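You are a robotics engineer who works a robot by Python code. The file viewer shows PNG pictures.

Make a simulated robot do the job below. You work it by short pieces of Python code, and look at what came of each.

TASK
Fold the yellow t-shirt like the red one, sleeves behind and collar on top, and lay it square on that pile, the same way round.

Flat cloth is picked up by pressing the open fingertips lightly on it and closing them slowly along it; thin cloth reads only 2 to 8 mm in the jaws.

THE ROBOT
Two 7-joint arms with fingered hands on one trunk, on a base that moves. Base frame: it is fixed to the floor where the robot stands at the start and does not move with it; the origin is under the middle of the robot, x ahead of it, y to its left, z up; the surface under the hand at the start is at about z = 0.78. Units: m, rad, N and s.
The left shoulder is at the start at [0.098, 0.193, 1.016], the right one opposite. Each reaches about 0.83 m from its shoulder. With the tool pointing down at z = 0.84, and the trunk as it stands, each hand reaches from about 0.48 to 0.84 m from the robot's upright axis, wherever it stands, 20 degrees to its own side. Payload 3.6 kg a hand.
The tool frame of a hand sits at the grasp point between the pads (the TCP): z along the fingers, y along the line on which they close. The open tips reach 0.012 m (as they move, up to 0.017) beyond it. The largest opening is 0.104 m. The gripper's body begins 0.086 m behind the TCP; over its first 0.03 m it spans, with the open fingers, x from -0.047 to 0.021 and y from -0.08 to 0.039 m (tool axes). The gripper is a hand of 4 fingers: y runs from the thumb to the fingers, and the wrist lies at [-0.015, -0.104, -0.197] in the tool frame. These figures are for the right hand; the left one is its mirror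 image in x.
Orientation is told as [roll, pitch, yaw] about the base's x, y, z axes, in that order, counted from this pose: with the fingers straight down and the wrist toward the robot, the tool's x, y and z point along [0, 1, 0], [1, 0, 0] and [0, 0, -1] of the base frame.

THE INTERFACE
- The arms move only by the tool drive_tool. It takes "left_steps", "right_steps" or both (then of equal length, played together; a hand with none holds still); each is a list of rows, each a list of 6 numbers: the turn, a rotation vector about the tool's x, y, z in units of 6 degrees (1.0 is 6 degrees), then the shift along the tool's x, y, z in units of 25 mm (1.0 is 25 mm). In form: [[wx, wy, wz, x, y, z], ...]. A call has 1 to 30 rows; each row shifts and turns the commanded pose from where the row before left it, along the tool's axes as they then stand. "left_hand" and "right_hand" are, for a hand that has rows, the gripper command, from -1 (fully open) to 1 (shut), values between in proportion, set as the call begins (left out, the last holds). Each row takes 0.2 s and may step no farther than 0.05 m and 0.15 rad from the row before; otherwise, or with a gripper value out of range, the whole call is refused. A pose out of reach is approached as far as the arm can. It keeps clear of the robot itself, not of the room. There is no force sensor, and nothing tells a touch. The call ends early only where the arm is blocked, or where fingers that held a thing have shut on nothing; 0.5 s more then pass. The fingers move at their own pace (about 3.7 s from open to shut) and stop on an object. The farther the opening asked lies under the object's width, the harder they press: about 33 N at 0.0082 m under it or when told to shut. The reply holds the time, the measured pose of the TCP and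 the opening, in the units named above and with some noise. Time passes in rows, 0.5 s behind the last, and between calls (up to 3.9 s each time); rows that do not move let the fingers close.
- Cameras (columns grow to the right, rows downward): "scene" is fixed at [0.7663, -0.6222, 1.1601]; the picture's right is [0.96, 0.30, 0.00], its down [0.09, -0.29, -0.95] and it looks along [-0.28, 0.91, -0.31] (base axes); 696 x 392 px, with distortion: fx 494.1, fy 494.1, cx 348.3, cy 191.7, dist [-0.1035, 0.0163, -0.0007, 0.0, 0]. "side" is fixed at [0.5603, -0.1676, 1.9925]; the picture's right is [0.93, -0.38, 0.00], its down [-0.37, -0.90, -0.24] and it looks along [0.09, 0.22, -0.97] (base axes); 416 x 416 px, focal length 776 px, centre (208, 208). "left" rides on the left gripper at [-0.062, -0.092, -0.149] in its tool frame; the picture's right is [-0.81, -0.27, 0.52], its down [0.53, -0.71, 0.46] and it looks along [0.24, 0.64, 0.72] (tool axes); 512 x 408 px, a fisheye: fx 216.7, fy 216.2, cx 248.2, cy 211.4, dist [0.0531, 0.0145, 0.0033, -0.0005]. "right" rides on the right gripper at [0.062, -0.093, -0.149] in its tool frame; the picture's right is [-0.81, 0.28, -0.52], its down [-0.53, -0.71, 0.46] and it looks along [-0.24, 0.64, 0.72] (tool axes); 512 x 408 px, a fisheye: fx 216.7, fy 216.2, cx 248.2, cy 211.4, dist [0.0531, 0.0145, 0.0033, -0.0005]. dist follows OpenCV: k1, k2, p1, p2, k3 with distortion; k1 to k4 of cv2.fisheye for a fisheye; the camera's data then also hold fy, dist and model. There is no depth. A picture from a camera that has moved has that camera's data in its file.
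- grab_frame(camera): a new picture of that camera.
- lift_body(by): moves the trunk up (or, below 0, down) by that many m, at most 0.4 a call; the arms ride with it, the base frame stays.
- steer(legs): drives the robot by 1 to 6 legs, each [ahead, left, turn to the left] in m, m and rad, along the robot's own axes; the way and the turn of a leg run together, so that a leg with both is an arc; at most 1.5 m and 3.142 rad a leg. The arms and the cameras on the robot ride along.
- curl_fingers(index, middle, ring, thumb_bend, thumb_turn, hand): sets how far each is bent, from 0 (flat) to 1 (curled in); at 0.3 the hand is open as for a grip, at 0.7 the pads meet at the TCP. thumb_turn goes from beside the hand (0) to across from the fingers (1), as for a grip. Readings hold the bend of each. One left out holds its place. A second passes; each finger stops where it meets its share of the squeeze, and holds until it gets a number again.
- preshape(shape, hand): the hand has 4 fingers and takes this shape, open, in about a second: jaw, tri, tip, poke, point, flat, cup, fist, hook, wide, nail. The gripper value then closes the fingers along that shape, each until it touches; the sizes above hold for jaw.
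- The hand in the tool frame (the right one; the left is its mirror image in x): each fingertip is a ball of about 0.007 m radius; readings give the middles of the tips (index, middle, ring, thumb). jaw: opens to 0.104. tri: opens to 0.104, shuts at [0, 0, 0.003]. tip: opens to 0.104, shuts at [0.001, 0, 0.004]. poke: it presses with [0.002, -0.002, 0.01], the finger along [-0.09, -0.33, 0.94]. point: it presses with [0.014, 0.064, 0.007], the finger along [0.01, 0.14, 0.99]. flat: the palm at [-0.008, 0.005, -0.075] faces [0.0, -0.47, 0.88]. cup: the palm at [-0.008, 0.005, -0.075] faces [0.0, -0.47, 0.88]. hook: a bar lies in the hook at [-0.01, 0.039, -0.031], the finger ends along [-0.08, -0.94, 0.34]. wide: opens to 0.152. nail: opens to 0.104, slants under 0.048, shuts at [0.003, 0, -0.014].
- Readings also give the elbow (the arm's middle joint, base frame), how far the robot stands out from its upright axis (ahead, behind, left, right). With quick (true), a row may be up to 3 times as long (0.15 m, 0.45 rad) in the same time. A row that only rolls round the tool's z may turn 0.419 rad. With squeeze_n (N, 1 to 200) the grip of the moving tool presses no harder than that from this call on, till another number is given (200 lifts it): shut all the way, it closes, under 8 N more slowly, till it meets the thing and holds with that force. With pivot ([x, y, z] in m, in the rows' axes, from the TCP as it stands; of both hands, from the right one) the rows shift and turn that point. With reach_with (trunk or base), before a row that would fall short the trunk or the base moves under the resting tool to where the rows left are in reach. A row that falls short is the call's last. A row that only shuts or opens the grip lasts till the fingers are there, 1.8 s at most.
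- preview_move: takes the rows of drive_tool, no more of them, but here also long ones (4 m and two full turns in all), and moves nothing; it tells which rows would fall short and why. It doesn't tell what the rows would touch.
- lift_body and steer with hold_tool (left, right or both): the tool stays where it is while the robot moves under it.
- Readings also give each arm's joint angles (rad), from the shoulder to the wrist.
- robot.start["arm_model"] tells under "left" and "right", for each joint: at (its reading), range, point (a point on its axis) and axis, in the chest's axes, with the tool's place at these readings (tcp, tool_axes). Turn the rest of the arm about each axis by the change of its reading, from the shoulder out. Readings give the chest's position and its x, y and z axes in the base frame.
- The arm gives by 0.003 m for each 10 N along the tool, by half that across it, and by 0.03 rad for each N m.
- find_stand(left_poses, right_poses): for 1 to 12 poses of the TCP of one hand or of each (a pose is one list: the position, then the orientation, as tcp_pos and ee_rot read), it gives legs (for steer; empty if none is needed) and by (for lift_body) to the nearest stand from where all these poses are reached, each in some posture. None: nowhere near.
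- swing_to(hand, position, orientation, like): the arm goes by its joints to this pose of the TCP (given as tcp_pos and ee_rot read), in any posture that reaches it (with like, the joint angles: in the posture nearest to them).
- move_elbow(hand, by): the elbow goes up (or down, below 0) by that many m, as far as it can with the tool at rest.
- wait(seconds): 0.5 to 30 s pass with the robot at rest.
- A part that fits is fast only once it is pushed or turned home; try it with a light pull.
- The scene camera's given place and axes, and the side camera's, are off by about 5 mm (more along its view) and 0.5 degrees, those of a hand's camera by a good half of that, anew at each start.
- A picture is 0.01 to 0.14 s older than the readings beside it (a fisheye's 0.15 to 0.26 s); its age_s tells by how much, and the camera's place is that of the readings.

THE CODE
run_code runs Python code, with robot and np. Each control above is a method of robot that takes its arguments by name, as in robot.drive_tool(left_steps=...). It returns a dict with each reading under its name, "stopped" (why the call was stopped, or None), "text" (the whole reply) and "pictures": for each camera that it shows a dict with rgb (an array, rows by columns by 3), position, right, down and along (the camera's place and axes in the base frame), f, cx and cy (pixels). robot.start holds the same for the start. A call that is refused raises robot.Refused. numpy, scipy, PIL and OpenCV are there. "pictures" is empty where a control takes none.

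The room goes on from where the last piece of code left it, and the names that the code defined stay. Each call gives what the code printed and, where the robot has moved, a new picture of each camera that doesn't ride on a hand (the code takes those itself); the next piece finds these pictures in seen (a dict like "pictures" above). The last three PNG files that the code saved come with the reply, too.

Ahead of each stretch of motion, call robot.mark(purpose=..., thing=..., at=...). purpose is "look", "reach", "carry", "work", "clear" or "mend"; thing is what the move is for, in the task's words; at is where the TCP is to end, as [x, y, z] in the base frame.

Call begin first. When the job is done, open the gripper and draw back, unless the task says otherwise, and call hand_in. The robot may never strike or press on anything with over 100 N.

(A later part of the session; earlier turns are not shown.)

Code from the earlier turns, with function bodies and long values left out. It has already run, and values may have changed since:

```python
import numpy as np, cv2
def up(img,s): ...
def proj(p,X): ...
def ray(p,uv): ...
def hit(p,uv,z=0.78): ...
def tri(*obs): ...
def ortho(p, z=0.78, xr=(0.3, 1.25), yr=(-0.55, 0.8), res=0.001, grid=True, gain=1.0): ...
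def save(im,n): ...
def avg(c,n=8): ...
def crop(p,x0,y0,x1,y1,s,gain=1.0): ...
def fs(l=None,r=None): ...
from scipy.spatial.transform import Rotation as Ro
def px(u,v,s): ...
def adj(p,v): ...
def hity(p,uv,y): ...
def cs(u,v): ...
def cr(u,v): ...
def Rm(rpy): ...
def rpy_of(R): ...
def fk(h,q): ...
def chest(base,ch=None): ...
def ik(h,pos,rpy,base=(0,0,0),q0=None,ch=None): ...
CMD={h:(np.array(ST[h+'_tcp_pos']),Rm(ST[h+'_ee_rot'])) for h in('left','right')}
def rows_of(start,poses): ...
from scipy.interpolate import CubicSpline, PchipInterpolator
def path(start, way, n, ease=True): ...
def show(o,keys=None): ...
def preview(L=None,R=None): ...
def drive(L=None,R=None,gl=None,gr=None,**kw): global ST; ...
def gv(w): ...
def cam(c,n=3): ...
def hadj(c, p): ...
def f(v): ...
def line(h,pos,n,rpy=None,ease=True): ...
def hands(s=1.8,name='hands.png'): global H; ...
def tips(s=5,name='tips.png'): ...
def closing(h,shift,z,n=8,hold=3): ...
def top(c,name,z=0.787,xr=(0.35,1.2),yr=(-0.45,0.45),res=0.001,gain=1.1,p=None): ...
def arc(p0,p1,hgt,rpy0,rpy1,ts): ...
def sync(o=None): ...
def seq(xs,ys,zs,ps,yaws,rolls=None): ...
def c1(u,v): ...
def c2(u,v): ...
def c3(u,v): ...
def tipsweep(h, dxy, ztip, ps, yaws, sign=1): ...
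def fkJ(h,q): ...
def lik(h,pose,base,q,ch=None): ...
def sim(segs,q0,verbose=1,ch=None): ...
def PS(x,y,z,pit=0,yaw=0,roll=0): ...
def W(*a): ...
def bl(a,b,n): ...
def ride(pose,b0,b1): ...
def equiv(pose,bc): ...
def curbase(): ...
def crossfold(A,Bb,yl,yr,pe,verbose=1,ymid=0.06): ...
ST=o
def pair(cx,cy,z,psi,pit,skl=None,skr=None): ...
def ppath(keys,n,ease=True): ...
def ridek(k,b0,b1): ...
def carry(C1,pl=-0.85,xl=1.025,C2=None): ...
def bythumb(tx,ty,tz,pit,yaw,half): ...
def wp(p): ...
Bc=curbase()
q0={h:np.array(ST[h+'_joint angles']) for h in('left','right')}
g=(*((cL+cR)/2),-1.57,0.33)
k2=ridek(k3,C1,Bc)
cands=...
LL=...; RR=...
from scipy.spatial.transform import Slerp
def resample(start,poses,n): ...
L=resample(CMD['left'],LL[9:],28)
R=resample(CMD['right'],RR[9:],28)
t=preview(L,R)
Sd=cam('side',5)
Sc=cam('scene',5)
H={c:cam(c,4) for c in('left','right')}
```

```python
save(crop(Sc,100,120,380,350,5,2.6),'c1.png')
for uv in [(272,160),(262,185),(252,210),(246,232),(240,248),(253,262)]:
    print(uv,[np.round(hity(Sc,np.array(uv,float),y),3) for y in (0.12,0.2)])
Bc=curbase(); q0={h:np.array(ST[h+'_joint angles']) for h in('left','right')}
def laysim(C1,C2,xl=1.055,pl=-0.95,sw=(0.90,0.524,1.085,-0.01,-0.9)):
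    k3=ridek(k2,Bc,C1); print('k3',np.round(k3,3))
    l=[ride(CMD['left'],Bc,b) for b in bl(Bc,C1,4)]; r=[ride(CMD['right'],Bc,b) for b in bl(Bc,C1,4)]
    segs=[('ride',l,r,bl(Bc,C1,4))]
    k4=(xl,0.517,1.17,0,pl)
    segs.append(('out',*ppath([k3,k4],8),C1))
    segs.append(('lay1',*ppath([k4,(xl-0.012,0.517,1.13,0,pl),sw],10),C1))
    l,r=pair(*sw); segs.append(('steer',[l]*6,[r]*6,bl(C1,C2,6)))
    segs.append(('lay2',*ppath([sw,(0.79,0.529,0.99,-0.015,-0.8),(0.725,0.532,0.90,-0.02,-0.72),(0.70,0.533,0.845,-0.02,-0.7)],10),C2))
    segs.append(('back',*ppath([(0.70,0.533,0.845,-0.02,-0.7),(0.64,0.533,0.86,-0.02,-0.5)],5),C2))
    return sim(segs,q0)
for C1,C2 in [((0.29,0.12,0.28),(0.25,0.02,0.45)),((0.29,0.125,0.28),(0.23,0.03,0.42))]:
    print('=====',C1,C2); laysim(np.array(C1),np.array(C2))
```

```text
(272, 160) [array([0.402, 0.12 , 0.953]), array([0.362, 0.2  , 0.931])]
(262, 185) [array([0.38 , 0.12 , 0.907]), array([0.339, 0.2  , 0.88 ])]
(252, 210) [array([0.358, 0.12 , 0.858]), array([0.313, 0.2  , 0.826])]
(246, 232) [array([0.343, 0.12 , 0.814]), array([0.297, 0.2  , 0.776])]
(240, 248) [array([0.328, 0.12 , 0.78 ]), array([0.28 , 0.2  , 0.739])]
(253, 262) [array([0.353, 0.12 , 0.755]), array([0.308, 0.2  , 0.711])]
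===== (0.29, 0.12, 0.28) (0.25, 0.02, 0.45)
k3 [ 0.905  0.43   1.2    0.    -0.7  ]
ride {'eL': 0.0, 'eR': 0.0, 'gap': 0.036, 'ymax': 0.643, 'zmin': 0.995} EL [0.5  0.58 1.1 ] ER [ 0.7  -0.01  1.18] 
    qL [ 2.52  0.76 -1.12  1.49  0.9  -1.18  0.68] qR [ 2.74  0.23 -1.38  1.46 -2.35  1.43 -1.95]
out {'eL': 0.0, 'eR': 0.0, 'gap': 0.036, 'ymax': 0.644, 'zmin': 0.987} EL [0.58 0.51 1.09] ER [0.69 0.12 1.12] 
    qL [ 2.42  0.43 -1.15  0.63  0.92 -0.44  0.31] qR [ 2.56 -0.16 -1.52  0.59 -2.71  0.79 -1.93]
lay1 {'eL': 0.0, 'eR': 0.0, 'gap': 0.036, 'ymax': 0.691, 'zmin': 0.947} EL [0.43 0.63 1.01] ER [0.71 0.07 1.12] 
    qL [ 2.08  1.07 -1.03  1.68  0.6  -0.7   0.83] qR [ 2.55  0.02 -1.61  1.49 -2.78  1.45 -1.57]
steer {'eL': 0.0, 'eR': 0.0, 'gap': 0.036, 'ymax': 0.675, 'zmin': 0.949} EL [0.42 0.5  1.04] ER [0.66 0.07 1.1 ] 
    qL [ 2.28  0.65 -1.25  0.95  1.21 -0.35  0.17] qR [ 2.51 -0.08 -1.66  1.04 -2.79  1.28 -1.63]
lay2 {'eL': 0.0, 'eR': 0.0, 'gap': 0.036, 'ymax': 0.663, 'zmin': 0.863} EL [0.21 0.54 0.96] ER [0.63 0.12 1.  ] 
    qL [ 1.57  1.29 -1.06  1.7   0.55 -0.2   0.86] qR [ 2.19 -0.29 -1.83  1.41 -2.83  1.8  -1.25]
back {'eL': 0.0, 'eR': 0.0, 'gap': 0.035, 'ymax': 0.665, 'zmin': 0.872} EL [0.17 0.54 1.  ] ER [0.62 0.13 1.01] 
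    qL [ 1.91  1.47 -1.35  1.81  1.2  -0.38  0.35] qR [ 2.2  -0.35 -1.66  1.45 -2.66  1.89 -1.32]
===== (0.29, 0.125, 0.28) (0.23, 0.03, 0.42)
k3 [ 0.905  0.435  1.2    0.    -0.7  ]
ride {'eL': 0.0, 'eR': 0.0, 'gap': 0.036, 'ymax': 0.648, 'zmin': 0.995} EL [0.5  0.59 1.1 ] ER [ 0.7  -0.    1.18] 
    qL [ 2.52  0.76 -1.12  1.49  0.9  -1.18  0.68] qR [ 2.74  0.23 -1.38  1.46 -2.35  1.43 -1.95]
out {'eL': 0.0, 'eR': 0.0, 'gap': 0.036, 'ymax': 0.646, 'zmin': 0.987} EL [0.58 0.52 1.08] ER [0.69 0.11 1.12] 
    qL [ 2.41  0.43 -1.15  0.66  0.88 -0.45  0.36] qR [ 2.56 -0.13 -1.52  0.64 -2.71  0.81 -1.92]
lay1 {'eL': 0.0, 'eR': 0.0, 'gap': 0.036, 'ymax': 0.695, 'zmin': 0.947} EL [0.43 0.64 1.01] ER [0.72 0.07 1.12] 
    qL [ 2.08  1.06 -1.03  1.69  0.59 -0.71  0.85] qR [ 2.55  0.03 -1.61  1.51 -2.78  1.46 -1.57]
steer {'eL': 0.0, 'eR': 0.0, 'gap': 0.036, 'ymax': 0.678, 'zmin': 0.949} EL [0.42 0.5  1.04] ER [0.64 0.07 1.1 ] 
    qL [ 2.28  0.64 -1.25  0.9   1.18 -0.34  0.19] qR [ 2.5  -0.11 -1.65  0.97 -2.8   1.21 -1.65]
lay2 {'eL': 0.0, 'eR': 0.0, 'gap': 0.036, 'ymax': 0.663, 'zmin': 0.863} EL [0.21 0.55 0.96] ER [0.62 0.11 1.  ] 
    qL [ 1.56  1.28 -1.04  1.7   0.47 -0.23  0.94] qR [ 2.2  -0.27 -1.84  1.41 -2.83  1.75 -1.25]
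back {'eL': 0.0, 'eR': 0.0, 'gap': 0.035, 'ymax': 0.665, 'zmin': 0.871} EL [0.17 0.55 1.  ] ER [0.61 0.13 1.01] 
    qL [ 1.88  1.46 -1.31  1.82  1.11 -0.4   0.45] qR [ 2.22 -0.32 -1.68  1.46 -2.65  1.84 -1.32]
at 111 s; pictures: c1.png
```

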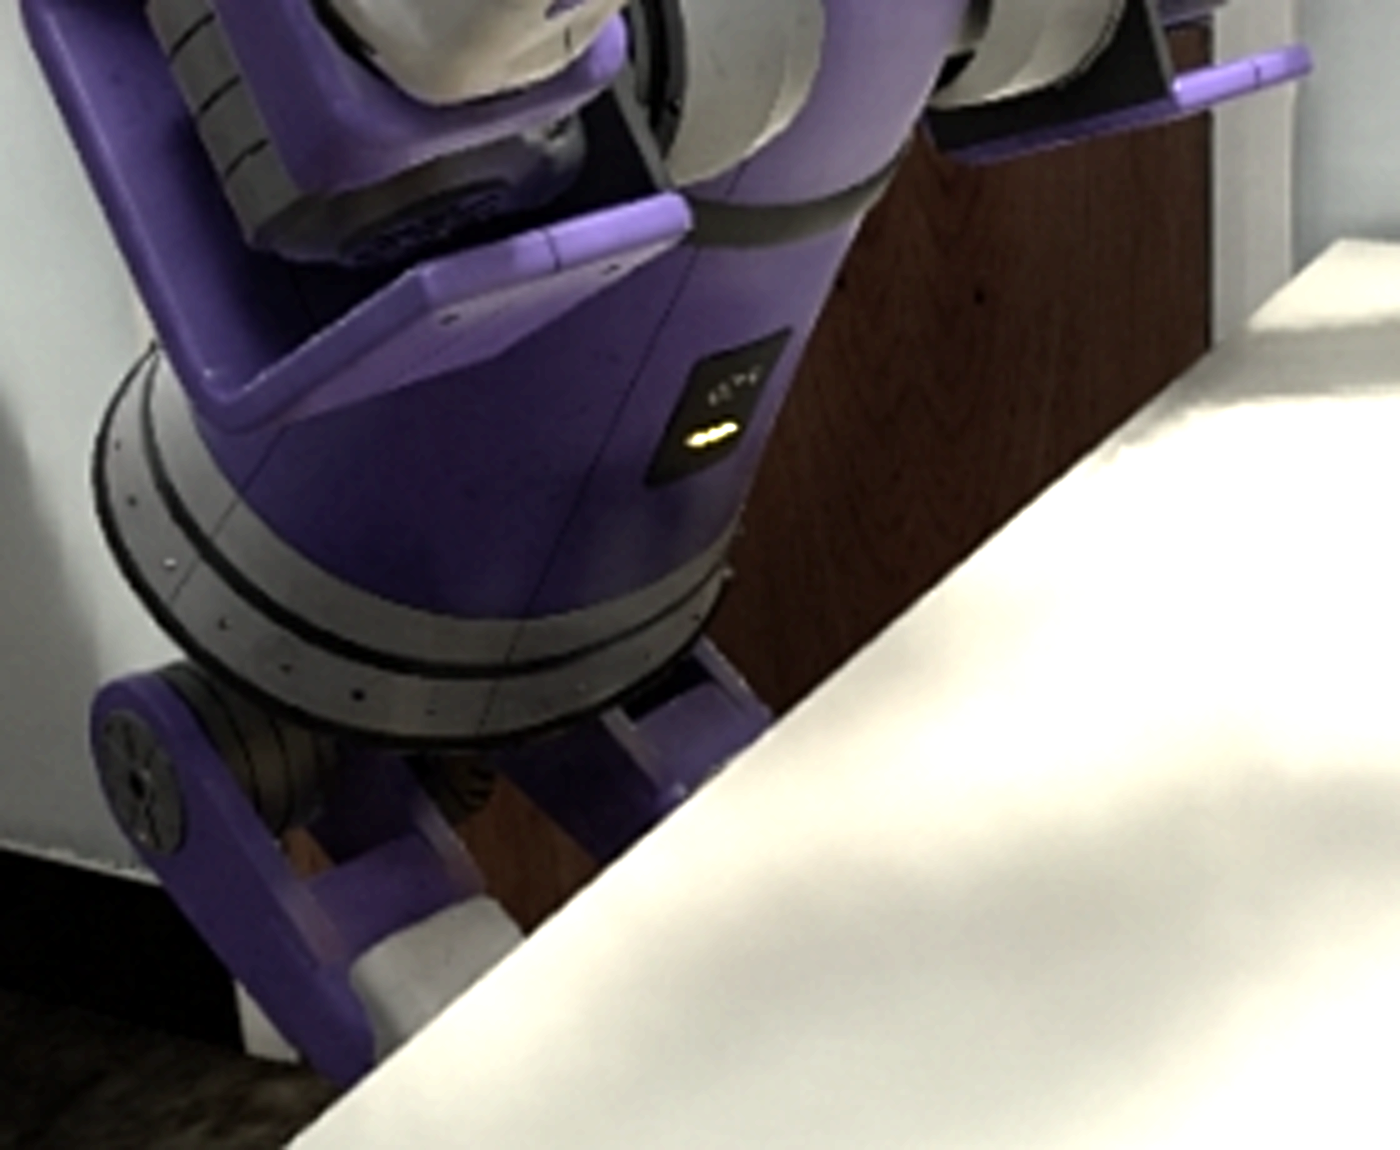

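```python
def leg_to(b):
    c=curbase(); dth=b[2]-c[2]; m=c[2]+dth/2; d=np.array(b[:2])-c[:2]; k=1 if abs(dth)<1e-6 else (dth/2)/np.sin(dth/2)
    return [float(k*(d[0]*np.cos(m)+d[1]*np.sin(m))),float(k*(-d[0]*np.sin(m)+d[1]*np.cos(m))),float(dth)]
lg=leg_to((0.298,0.112,0.29)); print(lg)
o=robot.steer(legs=[lg]); ST=o; sync(); show(o); print(curbase())
hands(); Sc=cam('scene',4); save(crop(Sc,400,0,696,280,4,2.0),'c1.png')
```

```text
[0.03687345071189975, -0.08776649370747477, 0.5738901065201083]
stopped : None
clock : 112.9
left_tcp_pos : [0.9104, 0.5197, 1.2003]
left_ee_rot : [-0.002, -0.696, 0.258]
left_grip_width : 0.0
left_fingertips : [[-0.0061, 0.0011, 0.0038], [0.011, 0.0015, 0.0056], [0.0277, 0.0015, 0.0015], [0.0024, -0.0161, 0.0035]]
left_elbow : [0.503, 0.576, 1.102]
right_tcp_pos : [0.9105, 0.3366, 1.2006]
right_ee_rot : [0.004, -0.7, 0.304]
right_grip_width : 0.0
right_fingertips : [[0.0063, 0.0093, 0.0056], [-0.0109, 0.0033, 0.0055], [-0.0286, 0.0002, -0.0006], [0.0081, -0.0095, 0.0024]]
right_elbow : [0.713, -0.009, 1.176]
robot x, y, heading : [0.2962, 0.1133, 0.283]
chest position : [0.3767, 0.1355, 1.0279]
[0.29846232 0.11231756 0.2880661 ]
at 117 s; pictures: scene, side, hands.png, c1.png
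```

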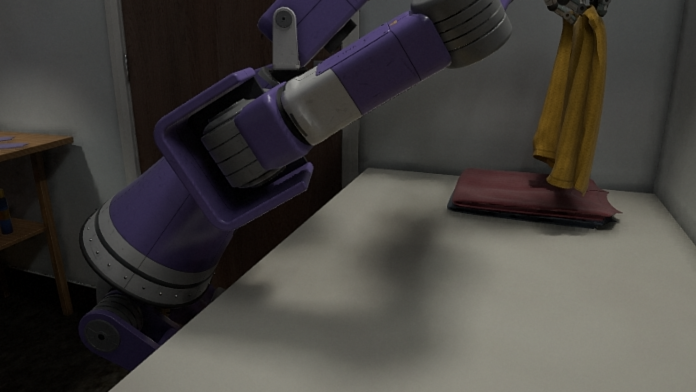

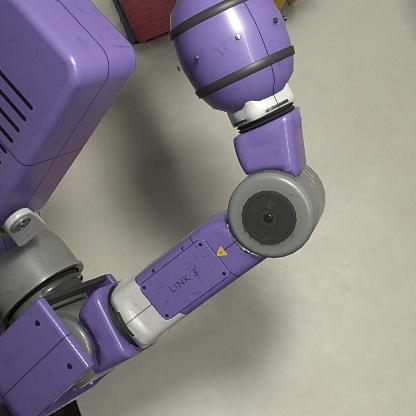

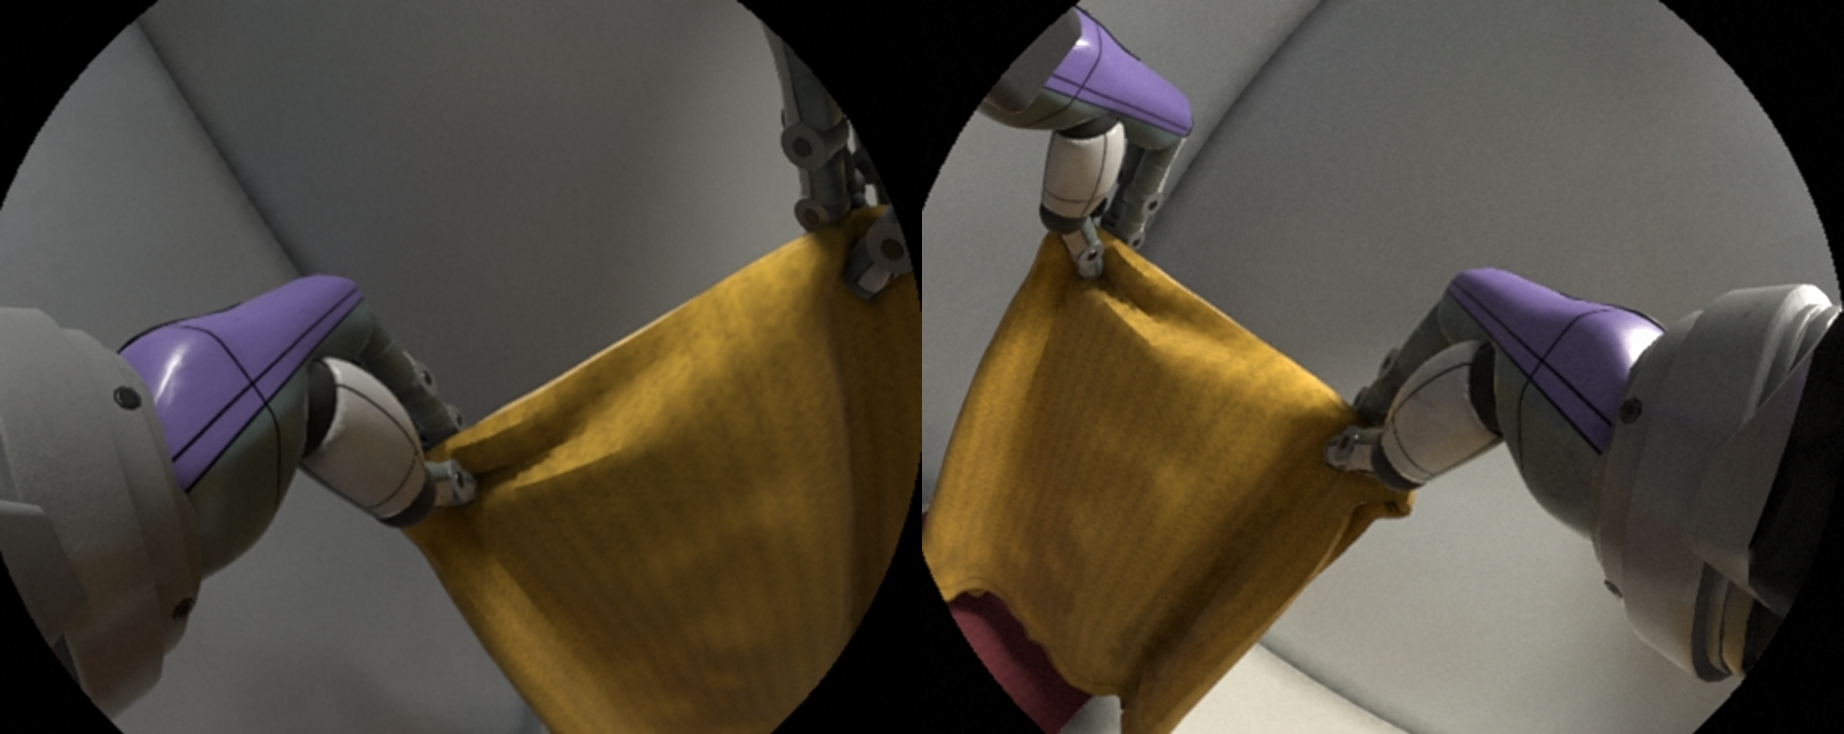

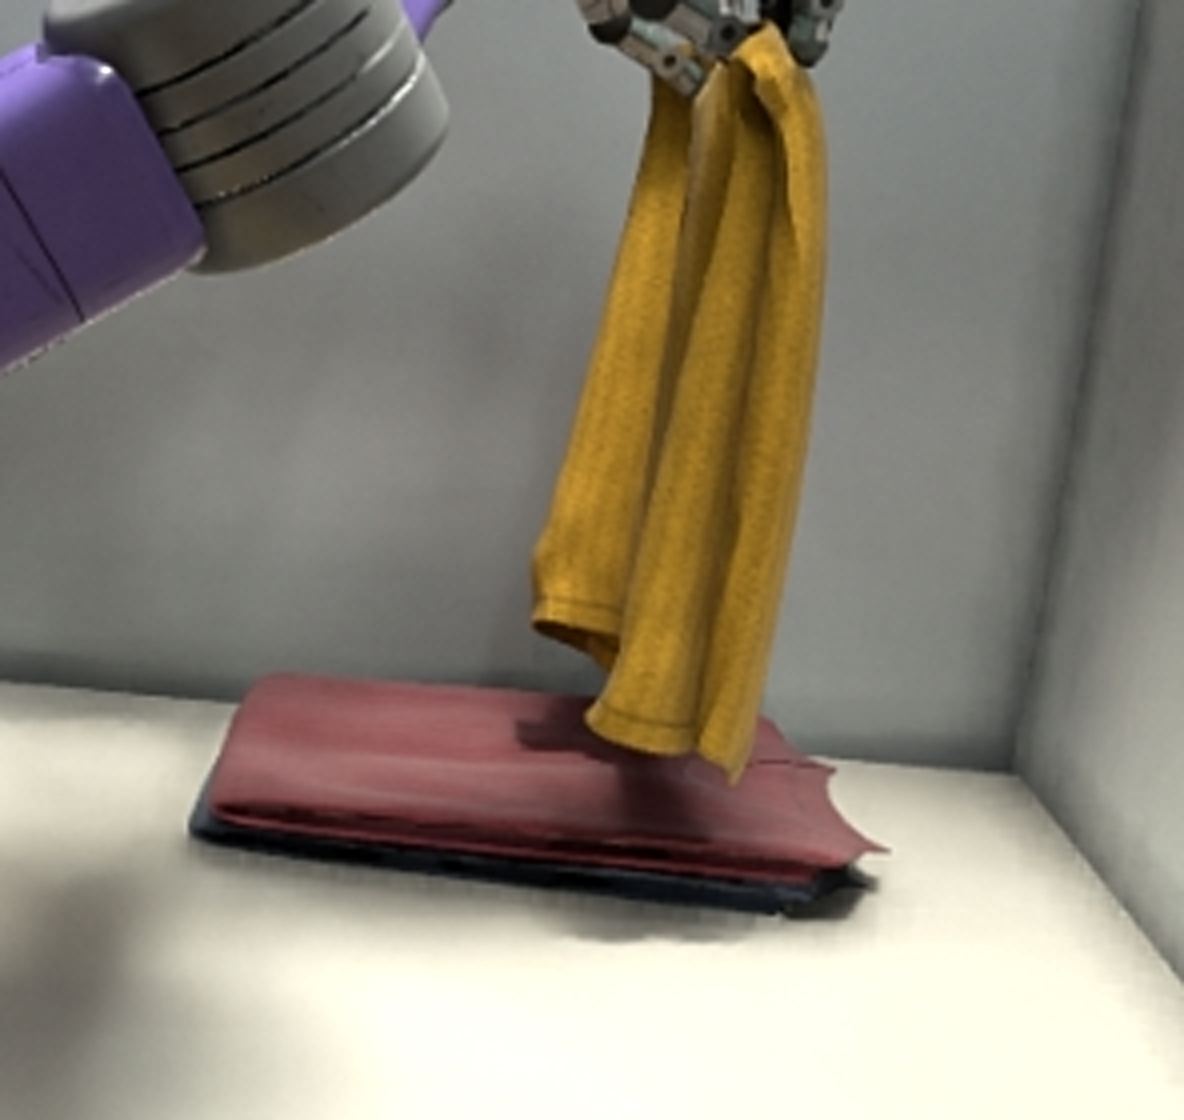

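```python
for n,uv,ys in [('hemR',(546.7,178.7),(0.31,0.33)),('hemL',(533,156),(0.52,0.56)),('tipR',(583.5,196),(0.35,0.37))]:
    print(n,[np.round(hity(Sc,np.array(uv,float),y),3) for y in ys])
for uv in [(1125,700),(1075,678),(1030,640),(1005,602),(975,590),(945,597),(930,570)]:
    print('hem',uv,np.round(hit(H['right'],px(uv[0]-922,uv[1],1.8),0.882),3))
C1=curbase(); q0={h:np.array(ST[h+'_joint angles']) for h in('left','right')}
kc=(*((CMD['left'][0]+CMD['right'][0])/2),0.0,-0.7,0.258,0.304); print(np.round(kc,3))
for xl,pl in [(1.065,-0.95),(1.06,-0.95),(1.055,-0.95),(1.05,-0.95)]:
    k4=(xl,0.517,1.165,0,pl,0.25,0.3)
    L,R=ppath([kc,((kc[0]+xl)/2,0.478,1.192,0,-0.83,0.25,0.3),k4],14)
    t=preview(L,R); print(xl,t[:200]); sim([('out',L,R,C1)],q0)
    if 'every row' in t: break
```

```text
hemR [array([0.861, 0.31 , 0.909]), array([0.863, 0.33 , 0.903])]
hemL [array([0.847, 0.52 , 0.902]), array([0.85 , 0.56 , 0.892])]
tipR [array([0.936, 0.35 , 0.87 ]), array([0.94 , 0.37 , 0.864])]
hem (1125, 700) [0.916 0.367 0.882]
hem (1075, 678) [0.901 0.411 0.882]
hem (1030, 640) [0.897 0.461 0.882]
hem (1005, 602) [0.904 0.503 0.882]
hem (975, 590) [0.889 0.528 0.882]
hem (945, 597) [0.863 0.536 0.882]
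hem (930, 570) [0.866 0.565 0.882]
[ 0.91   0.428  1.2    0.    -0.7    0.258  0.304]
1.065 every row is in reach
left fingertips at the last pose, as now bent (base frame): [[1.07, 0.605, 1.164], [1.068, 0.622, 1.163], [1.059, 0.637, 1.165], [1.057, 0.61, 1.15]]
right fingertips at the last
out {'eL': 0.0, 'eR': 0.0, 'gap': 0.036, 'ymax': 0.644, 'zmin': 0.988} EL [0.59 0.5  1.09] ER [0.69 0.12 1.11] 
    qL [ 2.41  0.4  -1.13  0.56  0.99 -0.41  0.21] qR [ 2.55 -0.19 -1.53  0.53 -2.71  0.77 -1.93]
at 122 s; pictures: scene, side
```

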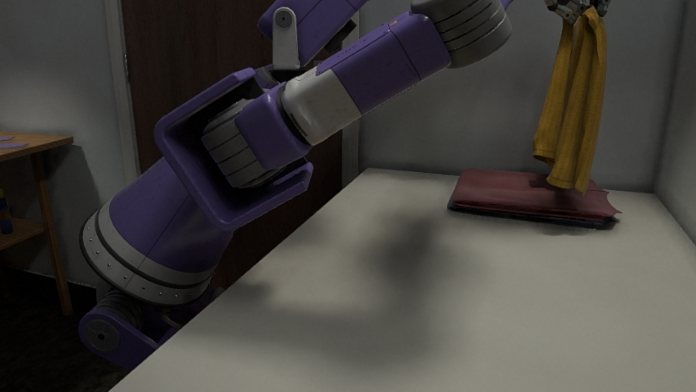

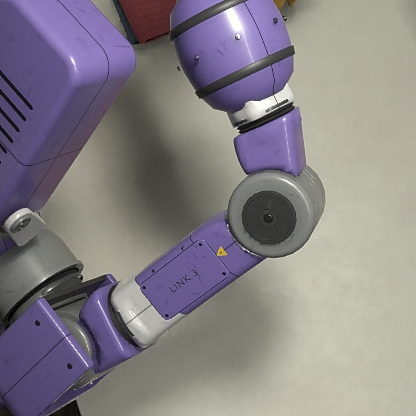

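```python
sk=(0.25,0.3)
for xl in (1.078,1.074,1.07,1.065):
    L,R=ppath([kc,(1.0,0.49,1.188,0,-0.85,*sk),(xl-0.008,0.515,1.16,0,-0.97,*sk),(xl,0.517,1.128,0,-1.0,*sk)],18)
    t=preview(L,R); print(xl,t[:300]); sim([('out',L,R,C1)],q0)
    if 'every row' in t: break
if 'every row' in t:
    o=drive(L,R); show(o); print(o['left_joint angles'],o['right_joint angles'])
    hands(); Sc=cam('scene',3); save(crop(Sc,420,20,696,270,4,2.0),'c1.png')
```

```text
1.078 every row is in reach
left fingertips at the last pose, as now bent (base frame): [[1.083, 0.605, 1.127], [1.081, 0.622, 1.127], [1.072, 0.637, 1.129], [1.071, 0.611, 1.113]]
right fingertips at the last pose, as now bent (base frame): [[1.086, 0.433, 1.132], [1.087, 0.416, 1.128], [1.086, 0.398, 1.
out {'eL': 0.0, 'eR': 0.0, 'gap': 0.036, 'ymax': 0.644, 'zmin': 0.978} EL [0.59 0.5  1.06] ER [0.71 0.11 1.1 ] 
    qL [ 2.32  0.41 -1.12  0.6   0.82 -0.29  0.36] qR [ 2.5  -0.15 -1.68  0.61 -2.81  0.75 -1.7 ]
stopped : None
clock : 130.4
left_tcp_pos : [1.0773, 0.6099, 1.1278]
left_ee_rot : [-0.004, -0.998, 0.251]
left_grip_width : 0.0
left_fingertips : [[-0.0061, 0.0011, 0.0038], [0.011, 0.0015, 0.0056], [0.0277, 0.0015, 0.0015], [0.0022, -0.0151, 0.0029]]
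left_elbow : [0.591, 0.504, 1.057]
right_tcp_pos : [1.0778, 0.4251, 1.1279]
right_ee_rot : [0.003, -1.0, 0.3]
right_grip_width : 0.0
right_fingertips : [[0.0067, 0.0095, 0.0057], [-0.0103, 0.0031, 0.0052], [-0.0286, 0.0002, -0.0006], [0.0082, -0.0088, 0.0027]]
right_elbow : [0.706, 0.111, 1.098]
robot x, y, heading : [0.2963, 0.1132, 0.283]
chest position : [0.3766, 0.1354, 1.0281]
[2.313, 0.407, -1.096, 0.6, 0.822, -0.298, 0.342] [2.501, -0.15, -1.679, 0.613, -2.815, 0.752, -1.698]
at 132 s; pictures: scene, side, hands.png, c1.png
```

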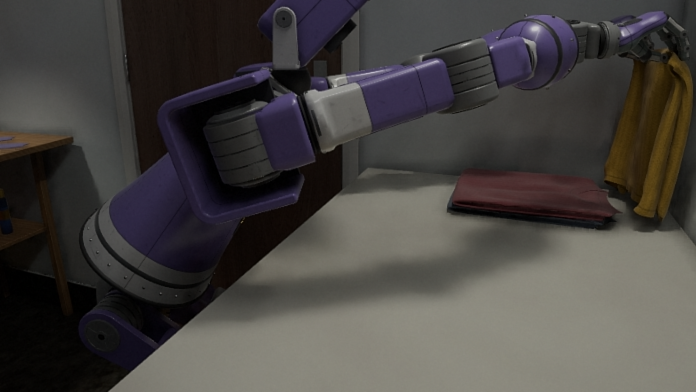

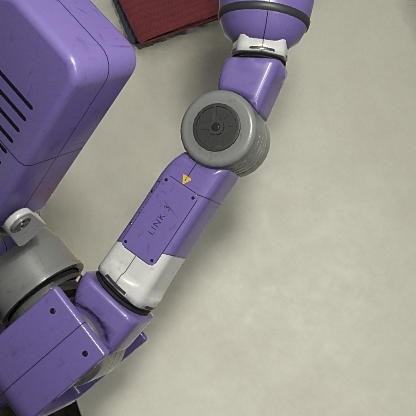

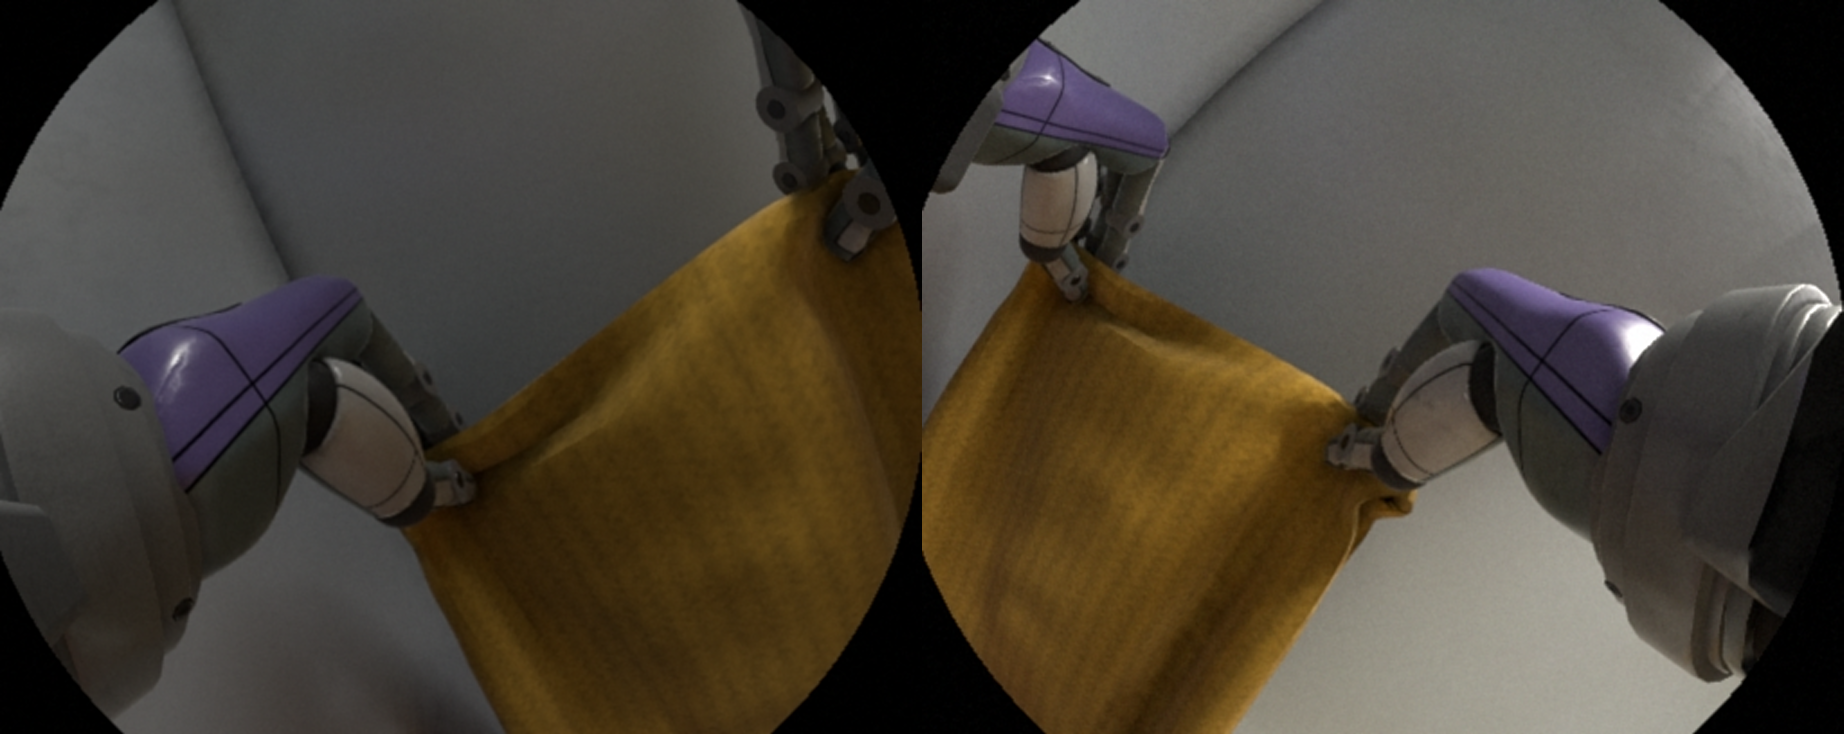

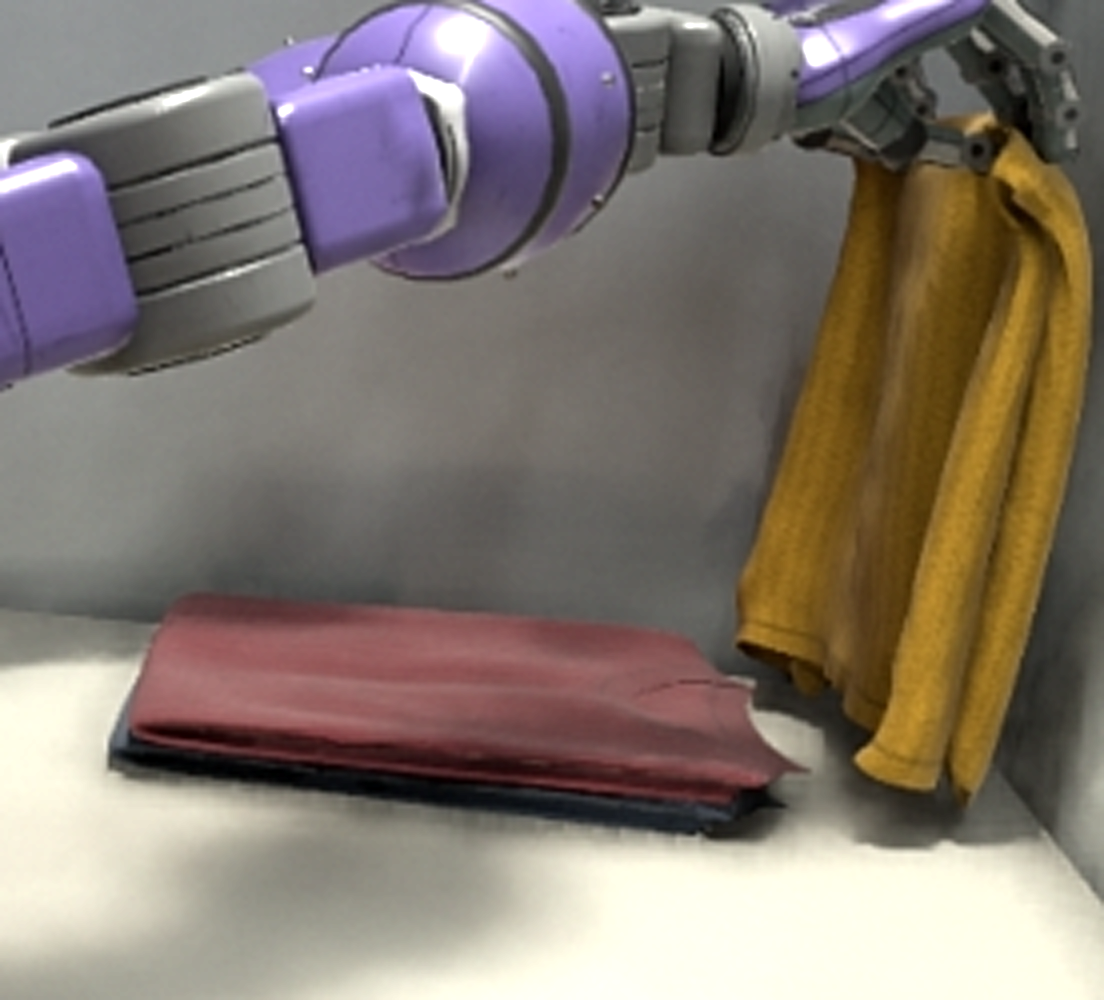

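```python
k4=(xl,0.517,1.128,0,-1.0,*sk); k5=(0.92,0.524,1.078,-0.01,-0.85,*sk)
L,R=ppath([k4,(1.056,0.517,1.117,0,-0.98,*sk),(1.02,0.519,1.108,0,-0.95,*sk),(0.97,0.521,1.097,-0.005,-0.9,*sk),k5],14)
q0={h:np.array(ST[h+'_joint angles']) for h in('left','right')}
t=preview(L,R); print(t[:300]); sim([('lay1',L,R,C1)],q0)
if 'every row' in t:
    o=drive(L,R); show(o); print(o['left_joint angles'],o['right_joint angles'])
    hands(); Sc=cam('scene',3); save(crop(Sc,420,40,696,260,5,2.0),'c1.png')
```

```text
every row is in reach
left fingertips at the last pose, as now bent (base frame): [[0.926, 0.611, 1.076], [0.924, 0.628, 1.075], [0.915, 0.644, 1.078], [0.913, 0.616, 1.065]]
right fingertips at the last pose, as now bent (base frame): [[0.928, 0.441, 1.081], [0.928, 0.423, 1.076], [0.927, 0.405, 1.
lay1 {'eL': 0.0, 'eR': 0.0, 'gap': 0.036, 'ymax': 0.678, 'zmin': 0.942} EL [0.45 0.62 1.  ] ER [0.72 0.07 1.12] 
    qL [ 2.06  0.99 -0.97  1.59  0.68 -0.73  0.7 ] qR [ 2.57  0.   -1.64  1.41 -2.71  1.39 -1.58]
stopped : None
clock : 134.8
left_tcp_pos : [0.921, 0.6164, 1.0776]
left_ee_rot : [0.002, -0.855, 0.241]
left_grip_width : 0.0
left_fingertips : [[-0.0061, 0.0011, 0.0038], [0.011, 0.0015, 0.0056], [0.0277, 0.0015, 0.0015], [0.0022, -0.0151, 0.0029]]
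left_elbow : [0.447, 0.617, 1.005]
right_tcp_pos : [0.9196, 0.4318, 1.0776]
right_ee_rot : [-0.002, -0.852, 0.29]
right_grip_width : 0.0
right_fingertips : [[0.0067, 0.0095, 0.0057], [-0.0114, 0.0031, 0.005], [-0.0286, 0.0002, -0.0006], [0.0082, -0.0088, 0.0027]]
right_elbow : [0.716, 0.066, 1.132]
robot x, y, heading : [0.2963, 0.1132, 0.283]
chest position : [0.3767, 0.1353, 1.0286]
[2.07, 1.0, -0.995, 1.592, 0.667, -0.714, 0.723] [2.608, -0.003, -1.691, 1.408, -2.672, 1.374, -1.536]
at 136 s; pictures: scene, side, hands.png, c1.png
```

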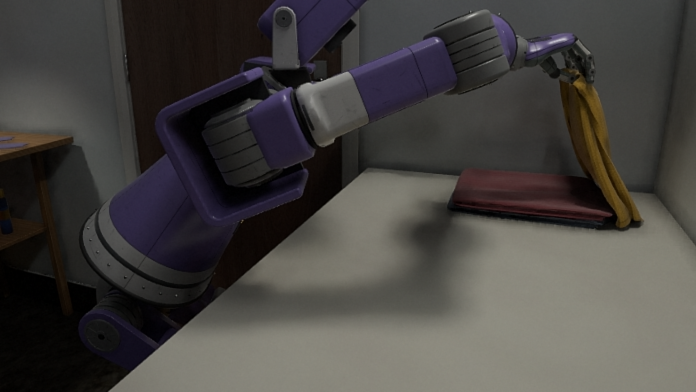

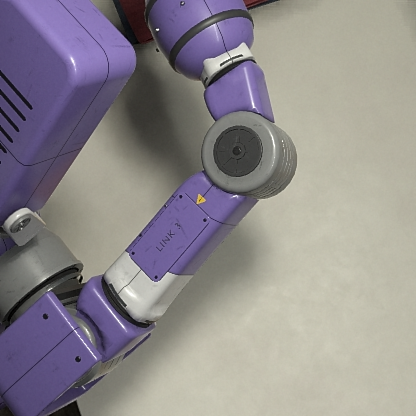

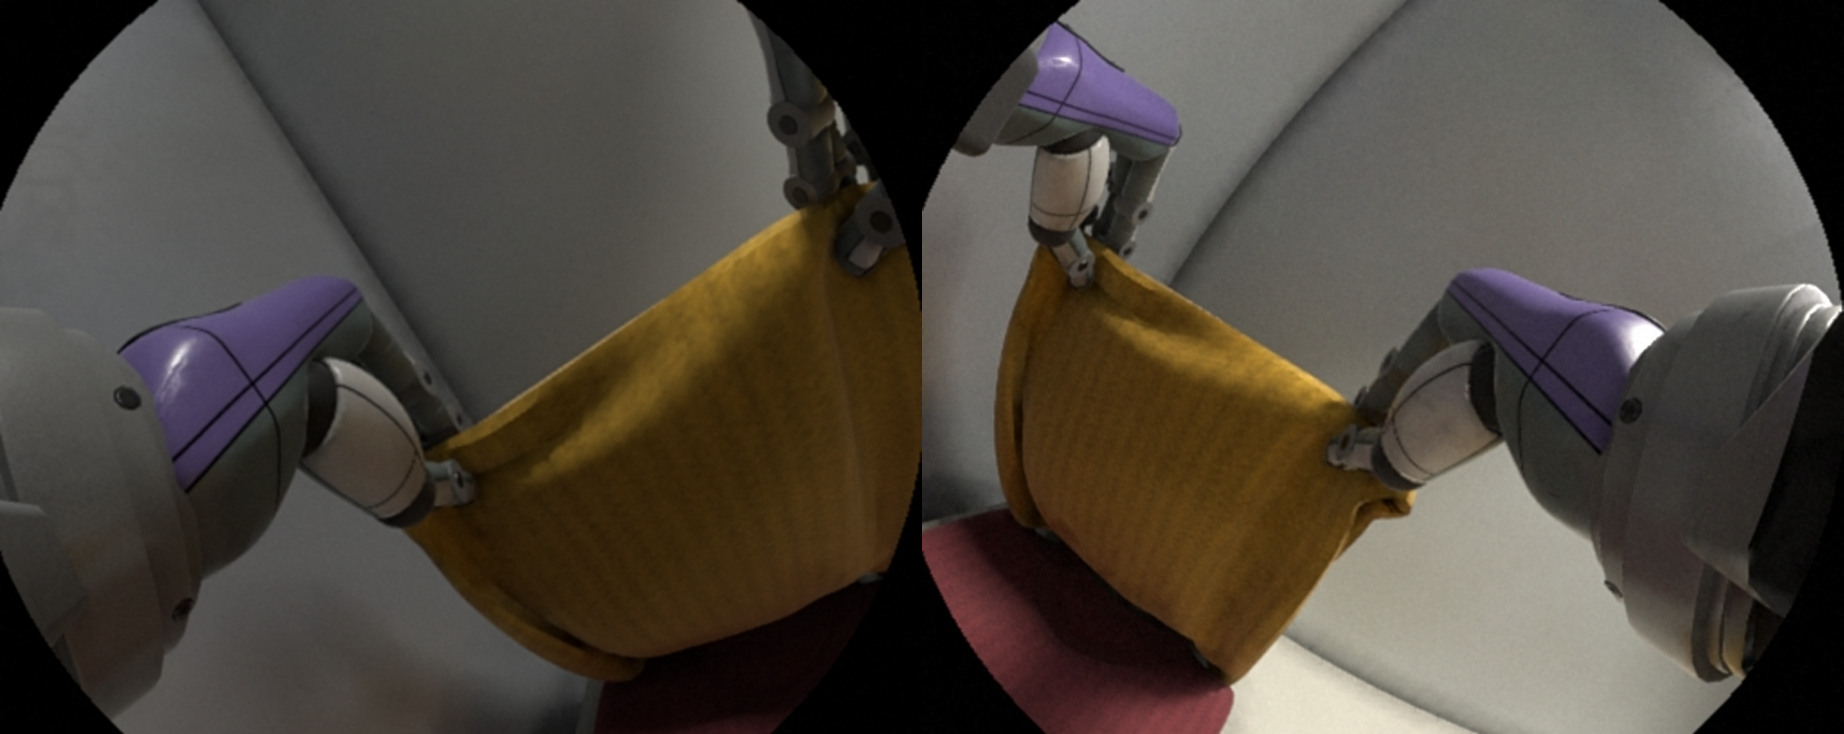

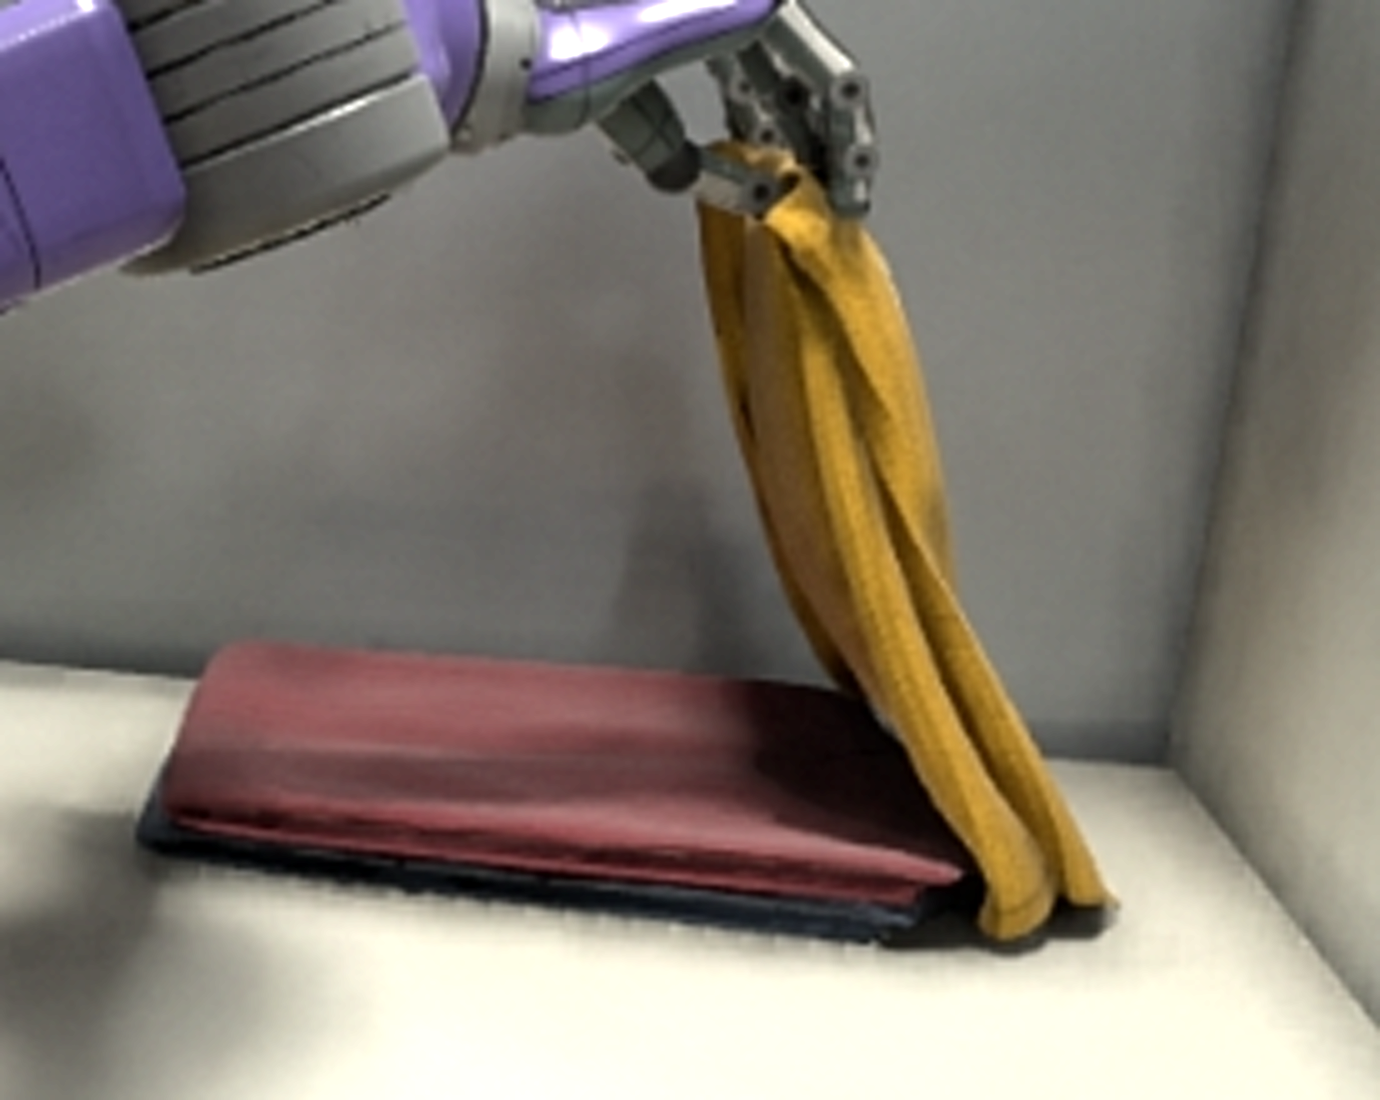

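```python
q0={h:np.array(ST[h+'_joint angles']) for h in('left','right')}
def lay2keys(pe,skl=0.25,skr=0.3): return [k5,(0.85,0.527,1.045,-0.012,(-0.85*3+pe)/4,*sk),(0.785,0.53,0.99,-0.015,(-0.85+pe)/2,*sk),(0.73,0.532,0.915,-0.02,pe,skl,skr),(0.703,0.533,0.85,-0.02,pe,skl,skr)]
for C2,pe in [((0.24,0.02,0.45),-0.7),((0.21,0.02,0.5),-0.7),((0.24,0.02,0.45),-0.6)]:
    C2=np.array(C2); L,R=ppath(lay2keys(pe),16); l,r=pair(*k5)
    Lb,Rb=ppath([lay2keys(pe)[-1],(0.645,0.533,0.86,-0.02,-0.5,*sk)],3)
    print('==',C2,pe); sim([('steer',[l]*6,[r]*6,bl(C1,C2,6)),('lay2',L,R,C2),('back',Lb,Rb,C2)],q0)
    Le=[ride(l,b,C1) for b in bl(C1,C2,4)]+[ride(p,C2,C1) for p in L+Lb]; Re=[ride(r,b,C1) for b in bl(C1,C2,4)]+[ride(p,C2,C1) for p in R+Rb]
    print(preview(Le,Re).split('left fingertips')[0])
```

```text
== [0.24 0.02 0.45] -0.7
steer {'eL': 0.0, 'eR': 0.0, 'gap': 0.036, 'ymax': 0.669, 'zmin': 0.948} EL [0.45 0.47 1.05] ER [0.65 0.07 1.11] 
    qL [ 2.28  0.47 -1.11  0.65  1.39 -0.41 -0.18] qR [ 2.53 -0.12 -1.74  0.88 -2.67  1.14 -1.66]
lay2 {'eL': 0.0, 'eR': 0.0, 'gap': 0.036, 'ymax': 0.663, 'zmin': 0.865} EL [0.22 0.54 0.96] ER [0.62 0.12 1.02] 
    qL [ 1.59  1.25 -1.04  1.67  0.66 -0.23  0.74] qR [ 2.26 -0.29 -1.89  1.4  -2.74  1.75 -1.2 ]
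back {'eL': 0.0, 'eR': 0.0, 'gap': 0.035, 'ymax': 0.665, 'zmin': 0.881} EL [0.18 0.54 1.  ] ER [0.61 0.13 1.03] 
    qL [ 1.87  1.42 -1.28  1.78  1.18 -0.4   0.36] qR [ 2.28 -0.33 -1.73  1.44 -2.57  1.82 -1.27]
every row is in reach

== [0.21 0.02 0.5 ] -0.7
steer {'eL': 0.016, 'eR': 0.0, 'gap': 0.022, 'ymax': 0.668, 'zmin': 0.948} EL [0.45 0.42 1.06] ER [0.63 0.08 1.1 ] 
    qL [ 2.31  0.22 -1.01  0.33  1.56 -0.36 -0.5 ] qR [ 2.51 -0.06 -1.75  0.82 -2.67  1.07 -1.68]
lay2 {'eL': 0.01, 'eR': 0.0, 'gap': 0.027, 'ymax': 0.663, 'zmin': 0.86} EL [0.22 0.54 0.95] ER [0.61 0.11 1.02] 
    qL [ 1.73  1.08 -1.14  1.54  0.73 -0.25  0.63] qR [ 2.26 -0.18 -1.89  1.42 -2.76  1.71 -1.21]
back {'eL': 0.0, 'eR': 0.0, 'gap': 0.035, 'ymax': 0.665, 'zmin': 0.876} EL [0.18 0.55 0.99] ER [0.6  0.12 1.03] 
    qL [ 1.97  1.24 -1.36  1.67  1.15 -0.44  0.38] qR [ 2.28 -0.21 -1.73  1.47 -2.58  1.79 -1.28]
left hand would fall short: row 4, 5 (row 4: the arm is stretched; short by 0.022 m and 0.017 rad; another posture of the arm reaches the last pose; with reach_with the robot looks for a place from which the rows are in reach)

== [0.24 0.02 0.45] -0.6
steer {'eL': 0.0, 'eR': 0.0, 'gap': 0.036, 'ymax': 0.669, 'zmin': 0.948} EL [0.45 0.47 1.05] ER [0.65 0.07 1.11] 
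    qL [ 2.28  0.47 -1.11  0.65  1.39 -0.41 -0.18] qR [ 2.53 -0.12 -1.74  0.88 -2.67  1.14 -1.66]
lay2 {'eL': 0.0, 'eR': 0.0, 'gap': 0.036, 'ymax': 0.664, 'zmin': 0.883} EL [0.22 0.55 0.97] ER [0.63 0.12 1.03] 
    qL [ 1.78  1.25 -1.21  1.65  0.93 -0.32  0.53] qR [ 2.28 -0.27 -1.83  1.39 -2.65  1.7  -1.24]
back {'eL': 0.0, 'eR': 0.0, 'gap': 0.035, 'ymax': 0.665, 'zmin': 0.892} EL [0.18 0.54 1.  ] ER [0.61 0.13 1.03] 
    qL [ 1.86  1.42 -1.27  1.78  1.18 -0.4   0.35] qR [ 2.29 -0.33 -1.74  1.44 -2.55  1.81 -1.26]
every row is in reach
at 136 s; pictures: scene, side
```

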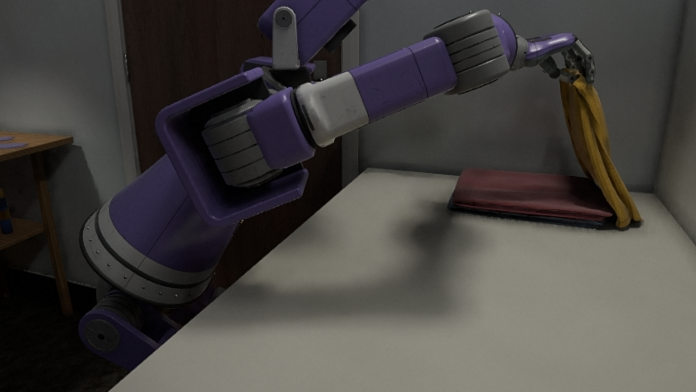

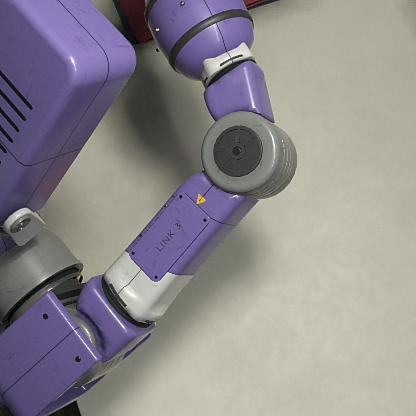

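```python
o=robot.steer(legs=[leg_to((0.242,0.022,0.45))],hold_tool='both'); ST=o; sync(); show(o,['stopped','left_tcp_pos','left_ee_rot','right_tcp_pos','right_ee_rot','left_elbow']); print(curbase())
kc=(*((CMD['left'][0]+CMD['right'][0])/2),-0.01,-0.85,*sk)
ks=lay2keys(-0.7); L,R=ppath([kc]+ks[1:3]+[(0.732,0.532,0.912,-0.02,-0.7,*sk)],18)
t=preview(L,R); print(t[:300])
if 'every row' in t and not o['stopped']:
    o=drive(L,R); show(o)
    hands(); Sc=cam('scene',3); save(crop(Sc,420,100,660,250,6,2.0),'c1.png')
    save(np.hstack([ortho(H[c],0.83,(0.62,1.12),(0.33,0.75),0.0006,gain=1.4) for c in('left','right')]),'t3.png')
```

```text
stopped : None
left_tcp_pos : [0.9215, 0.6156, 1.0779]
left_ee_rot : [0.003, -0.85, 0.237]
right_tcp_pos : [0.9202, 0.4311, 1.0781]
right_ee_rot : [0.0, -0.846, 0.286]
left_elbow : [0.4529, 0.473, 1.041]
[0.24196197 0.02253451 0.44826283]
every row is in reach
left fingertips at the last pose, as now bent (base frame): [[0.738, 0.619, 0.91], [0.736, 0.636, 0.909], [0.729, 0.652, 0.912], [0.724, 0.624, 0.9]]
right fingertips at the last pose, as now bent (base frame): [[0.74, 0.449, 0.914], [0.739, 0.431, 0.91], [0.738, 0.413, 0.912],
stopped : None
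clock : 143.2
left_tcp_pos : [0.7338, 0.6239, 0.9114]
left_ee_rot : [0.005, -0.696, 0.227]
left_grip_width : 0.0
left_fingertips : [[-0.0061, 0.0011, 0.0038], [0.011, 0.0015, 0.0056], [0.0277, 0.0015, 0.0015], [0.0022, -0.0159, 0.0033]]
left_elbow : [0.244, 0.549, 0.967]
right_tcp_pos : [0.7305, 0.4398, 0.9112]
right_ee_rot : [-0.002, -0.702, 0.281]
right_grip_width : 0.0
right_fingertips : [[0.0067, 0.0095, 0.0057], [-0.0114, 0.0031, 0.005], [-0.0286, 0.0002, -0.0006], [0.0082, -0.0088, 0.0027]]
right_elbow : [0.642, 0.104, 1.046]
robot x, y, heading : [0.239, 0.0201, 0.451]
chest position : [0.3162, 0.0581, 1.0258]
at 143 s; pictures: scene, side, hands.png, c1.png, t3.png
```

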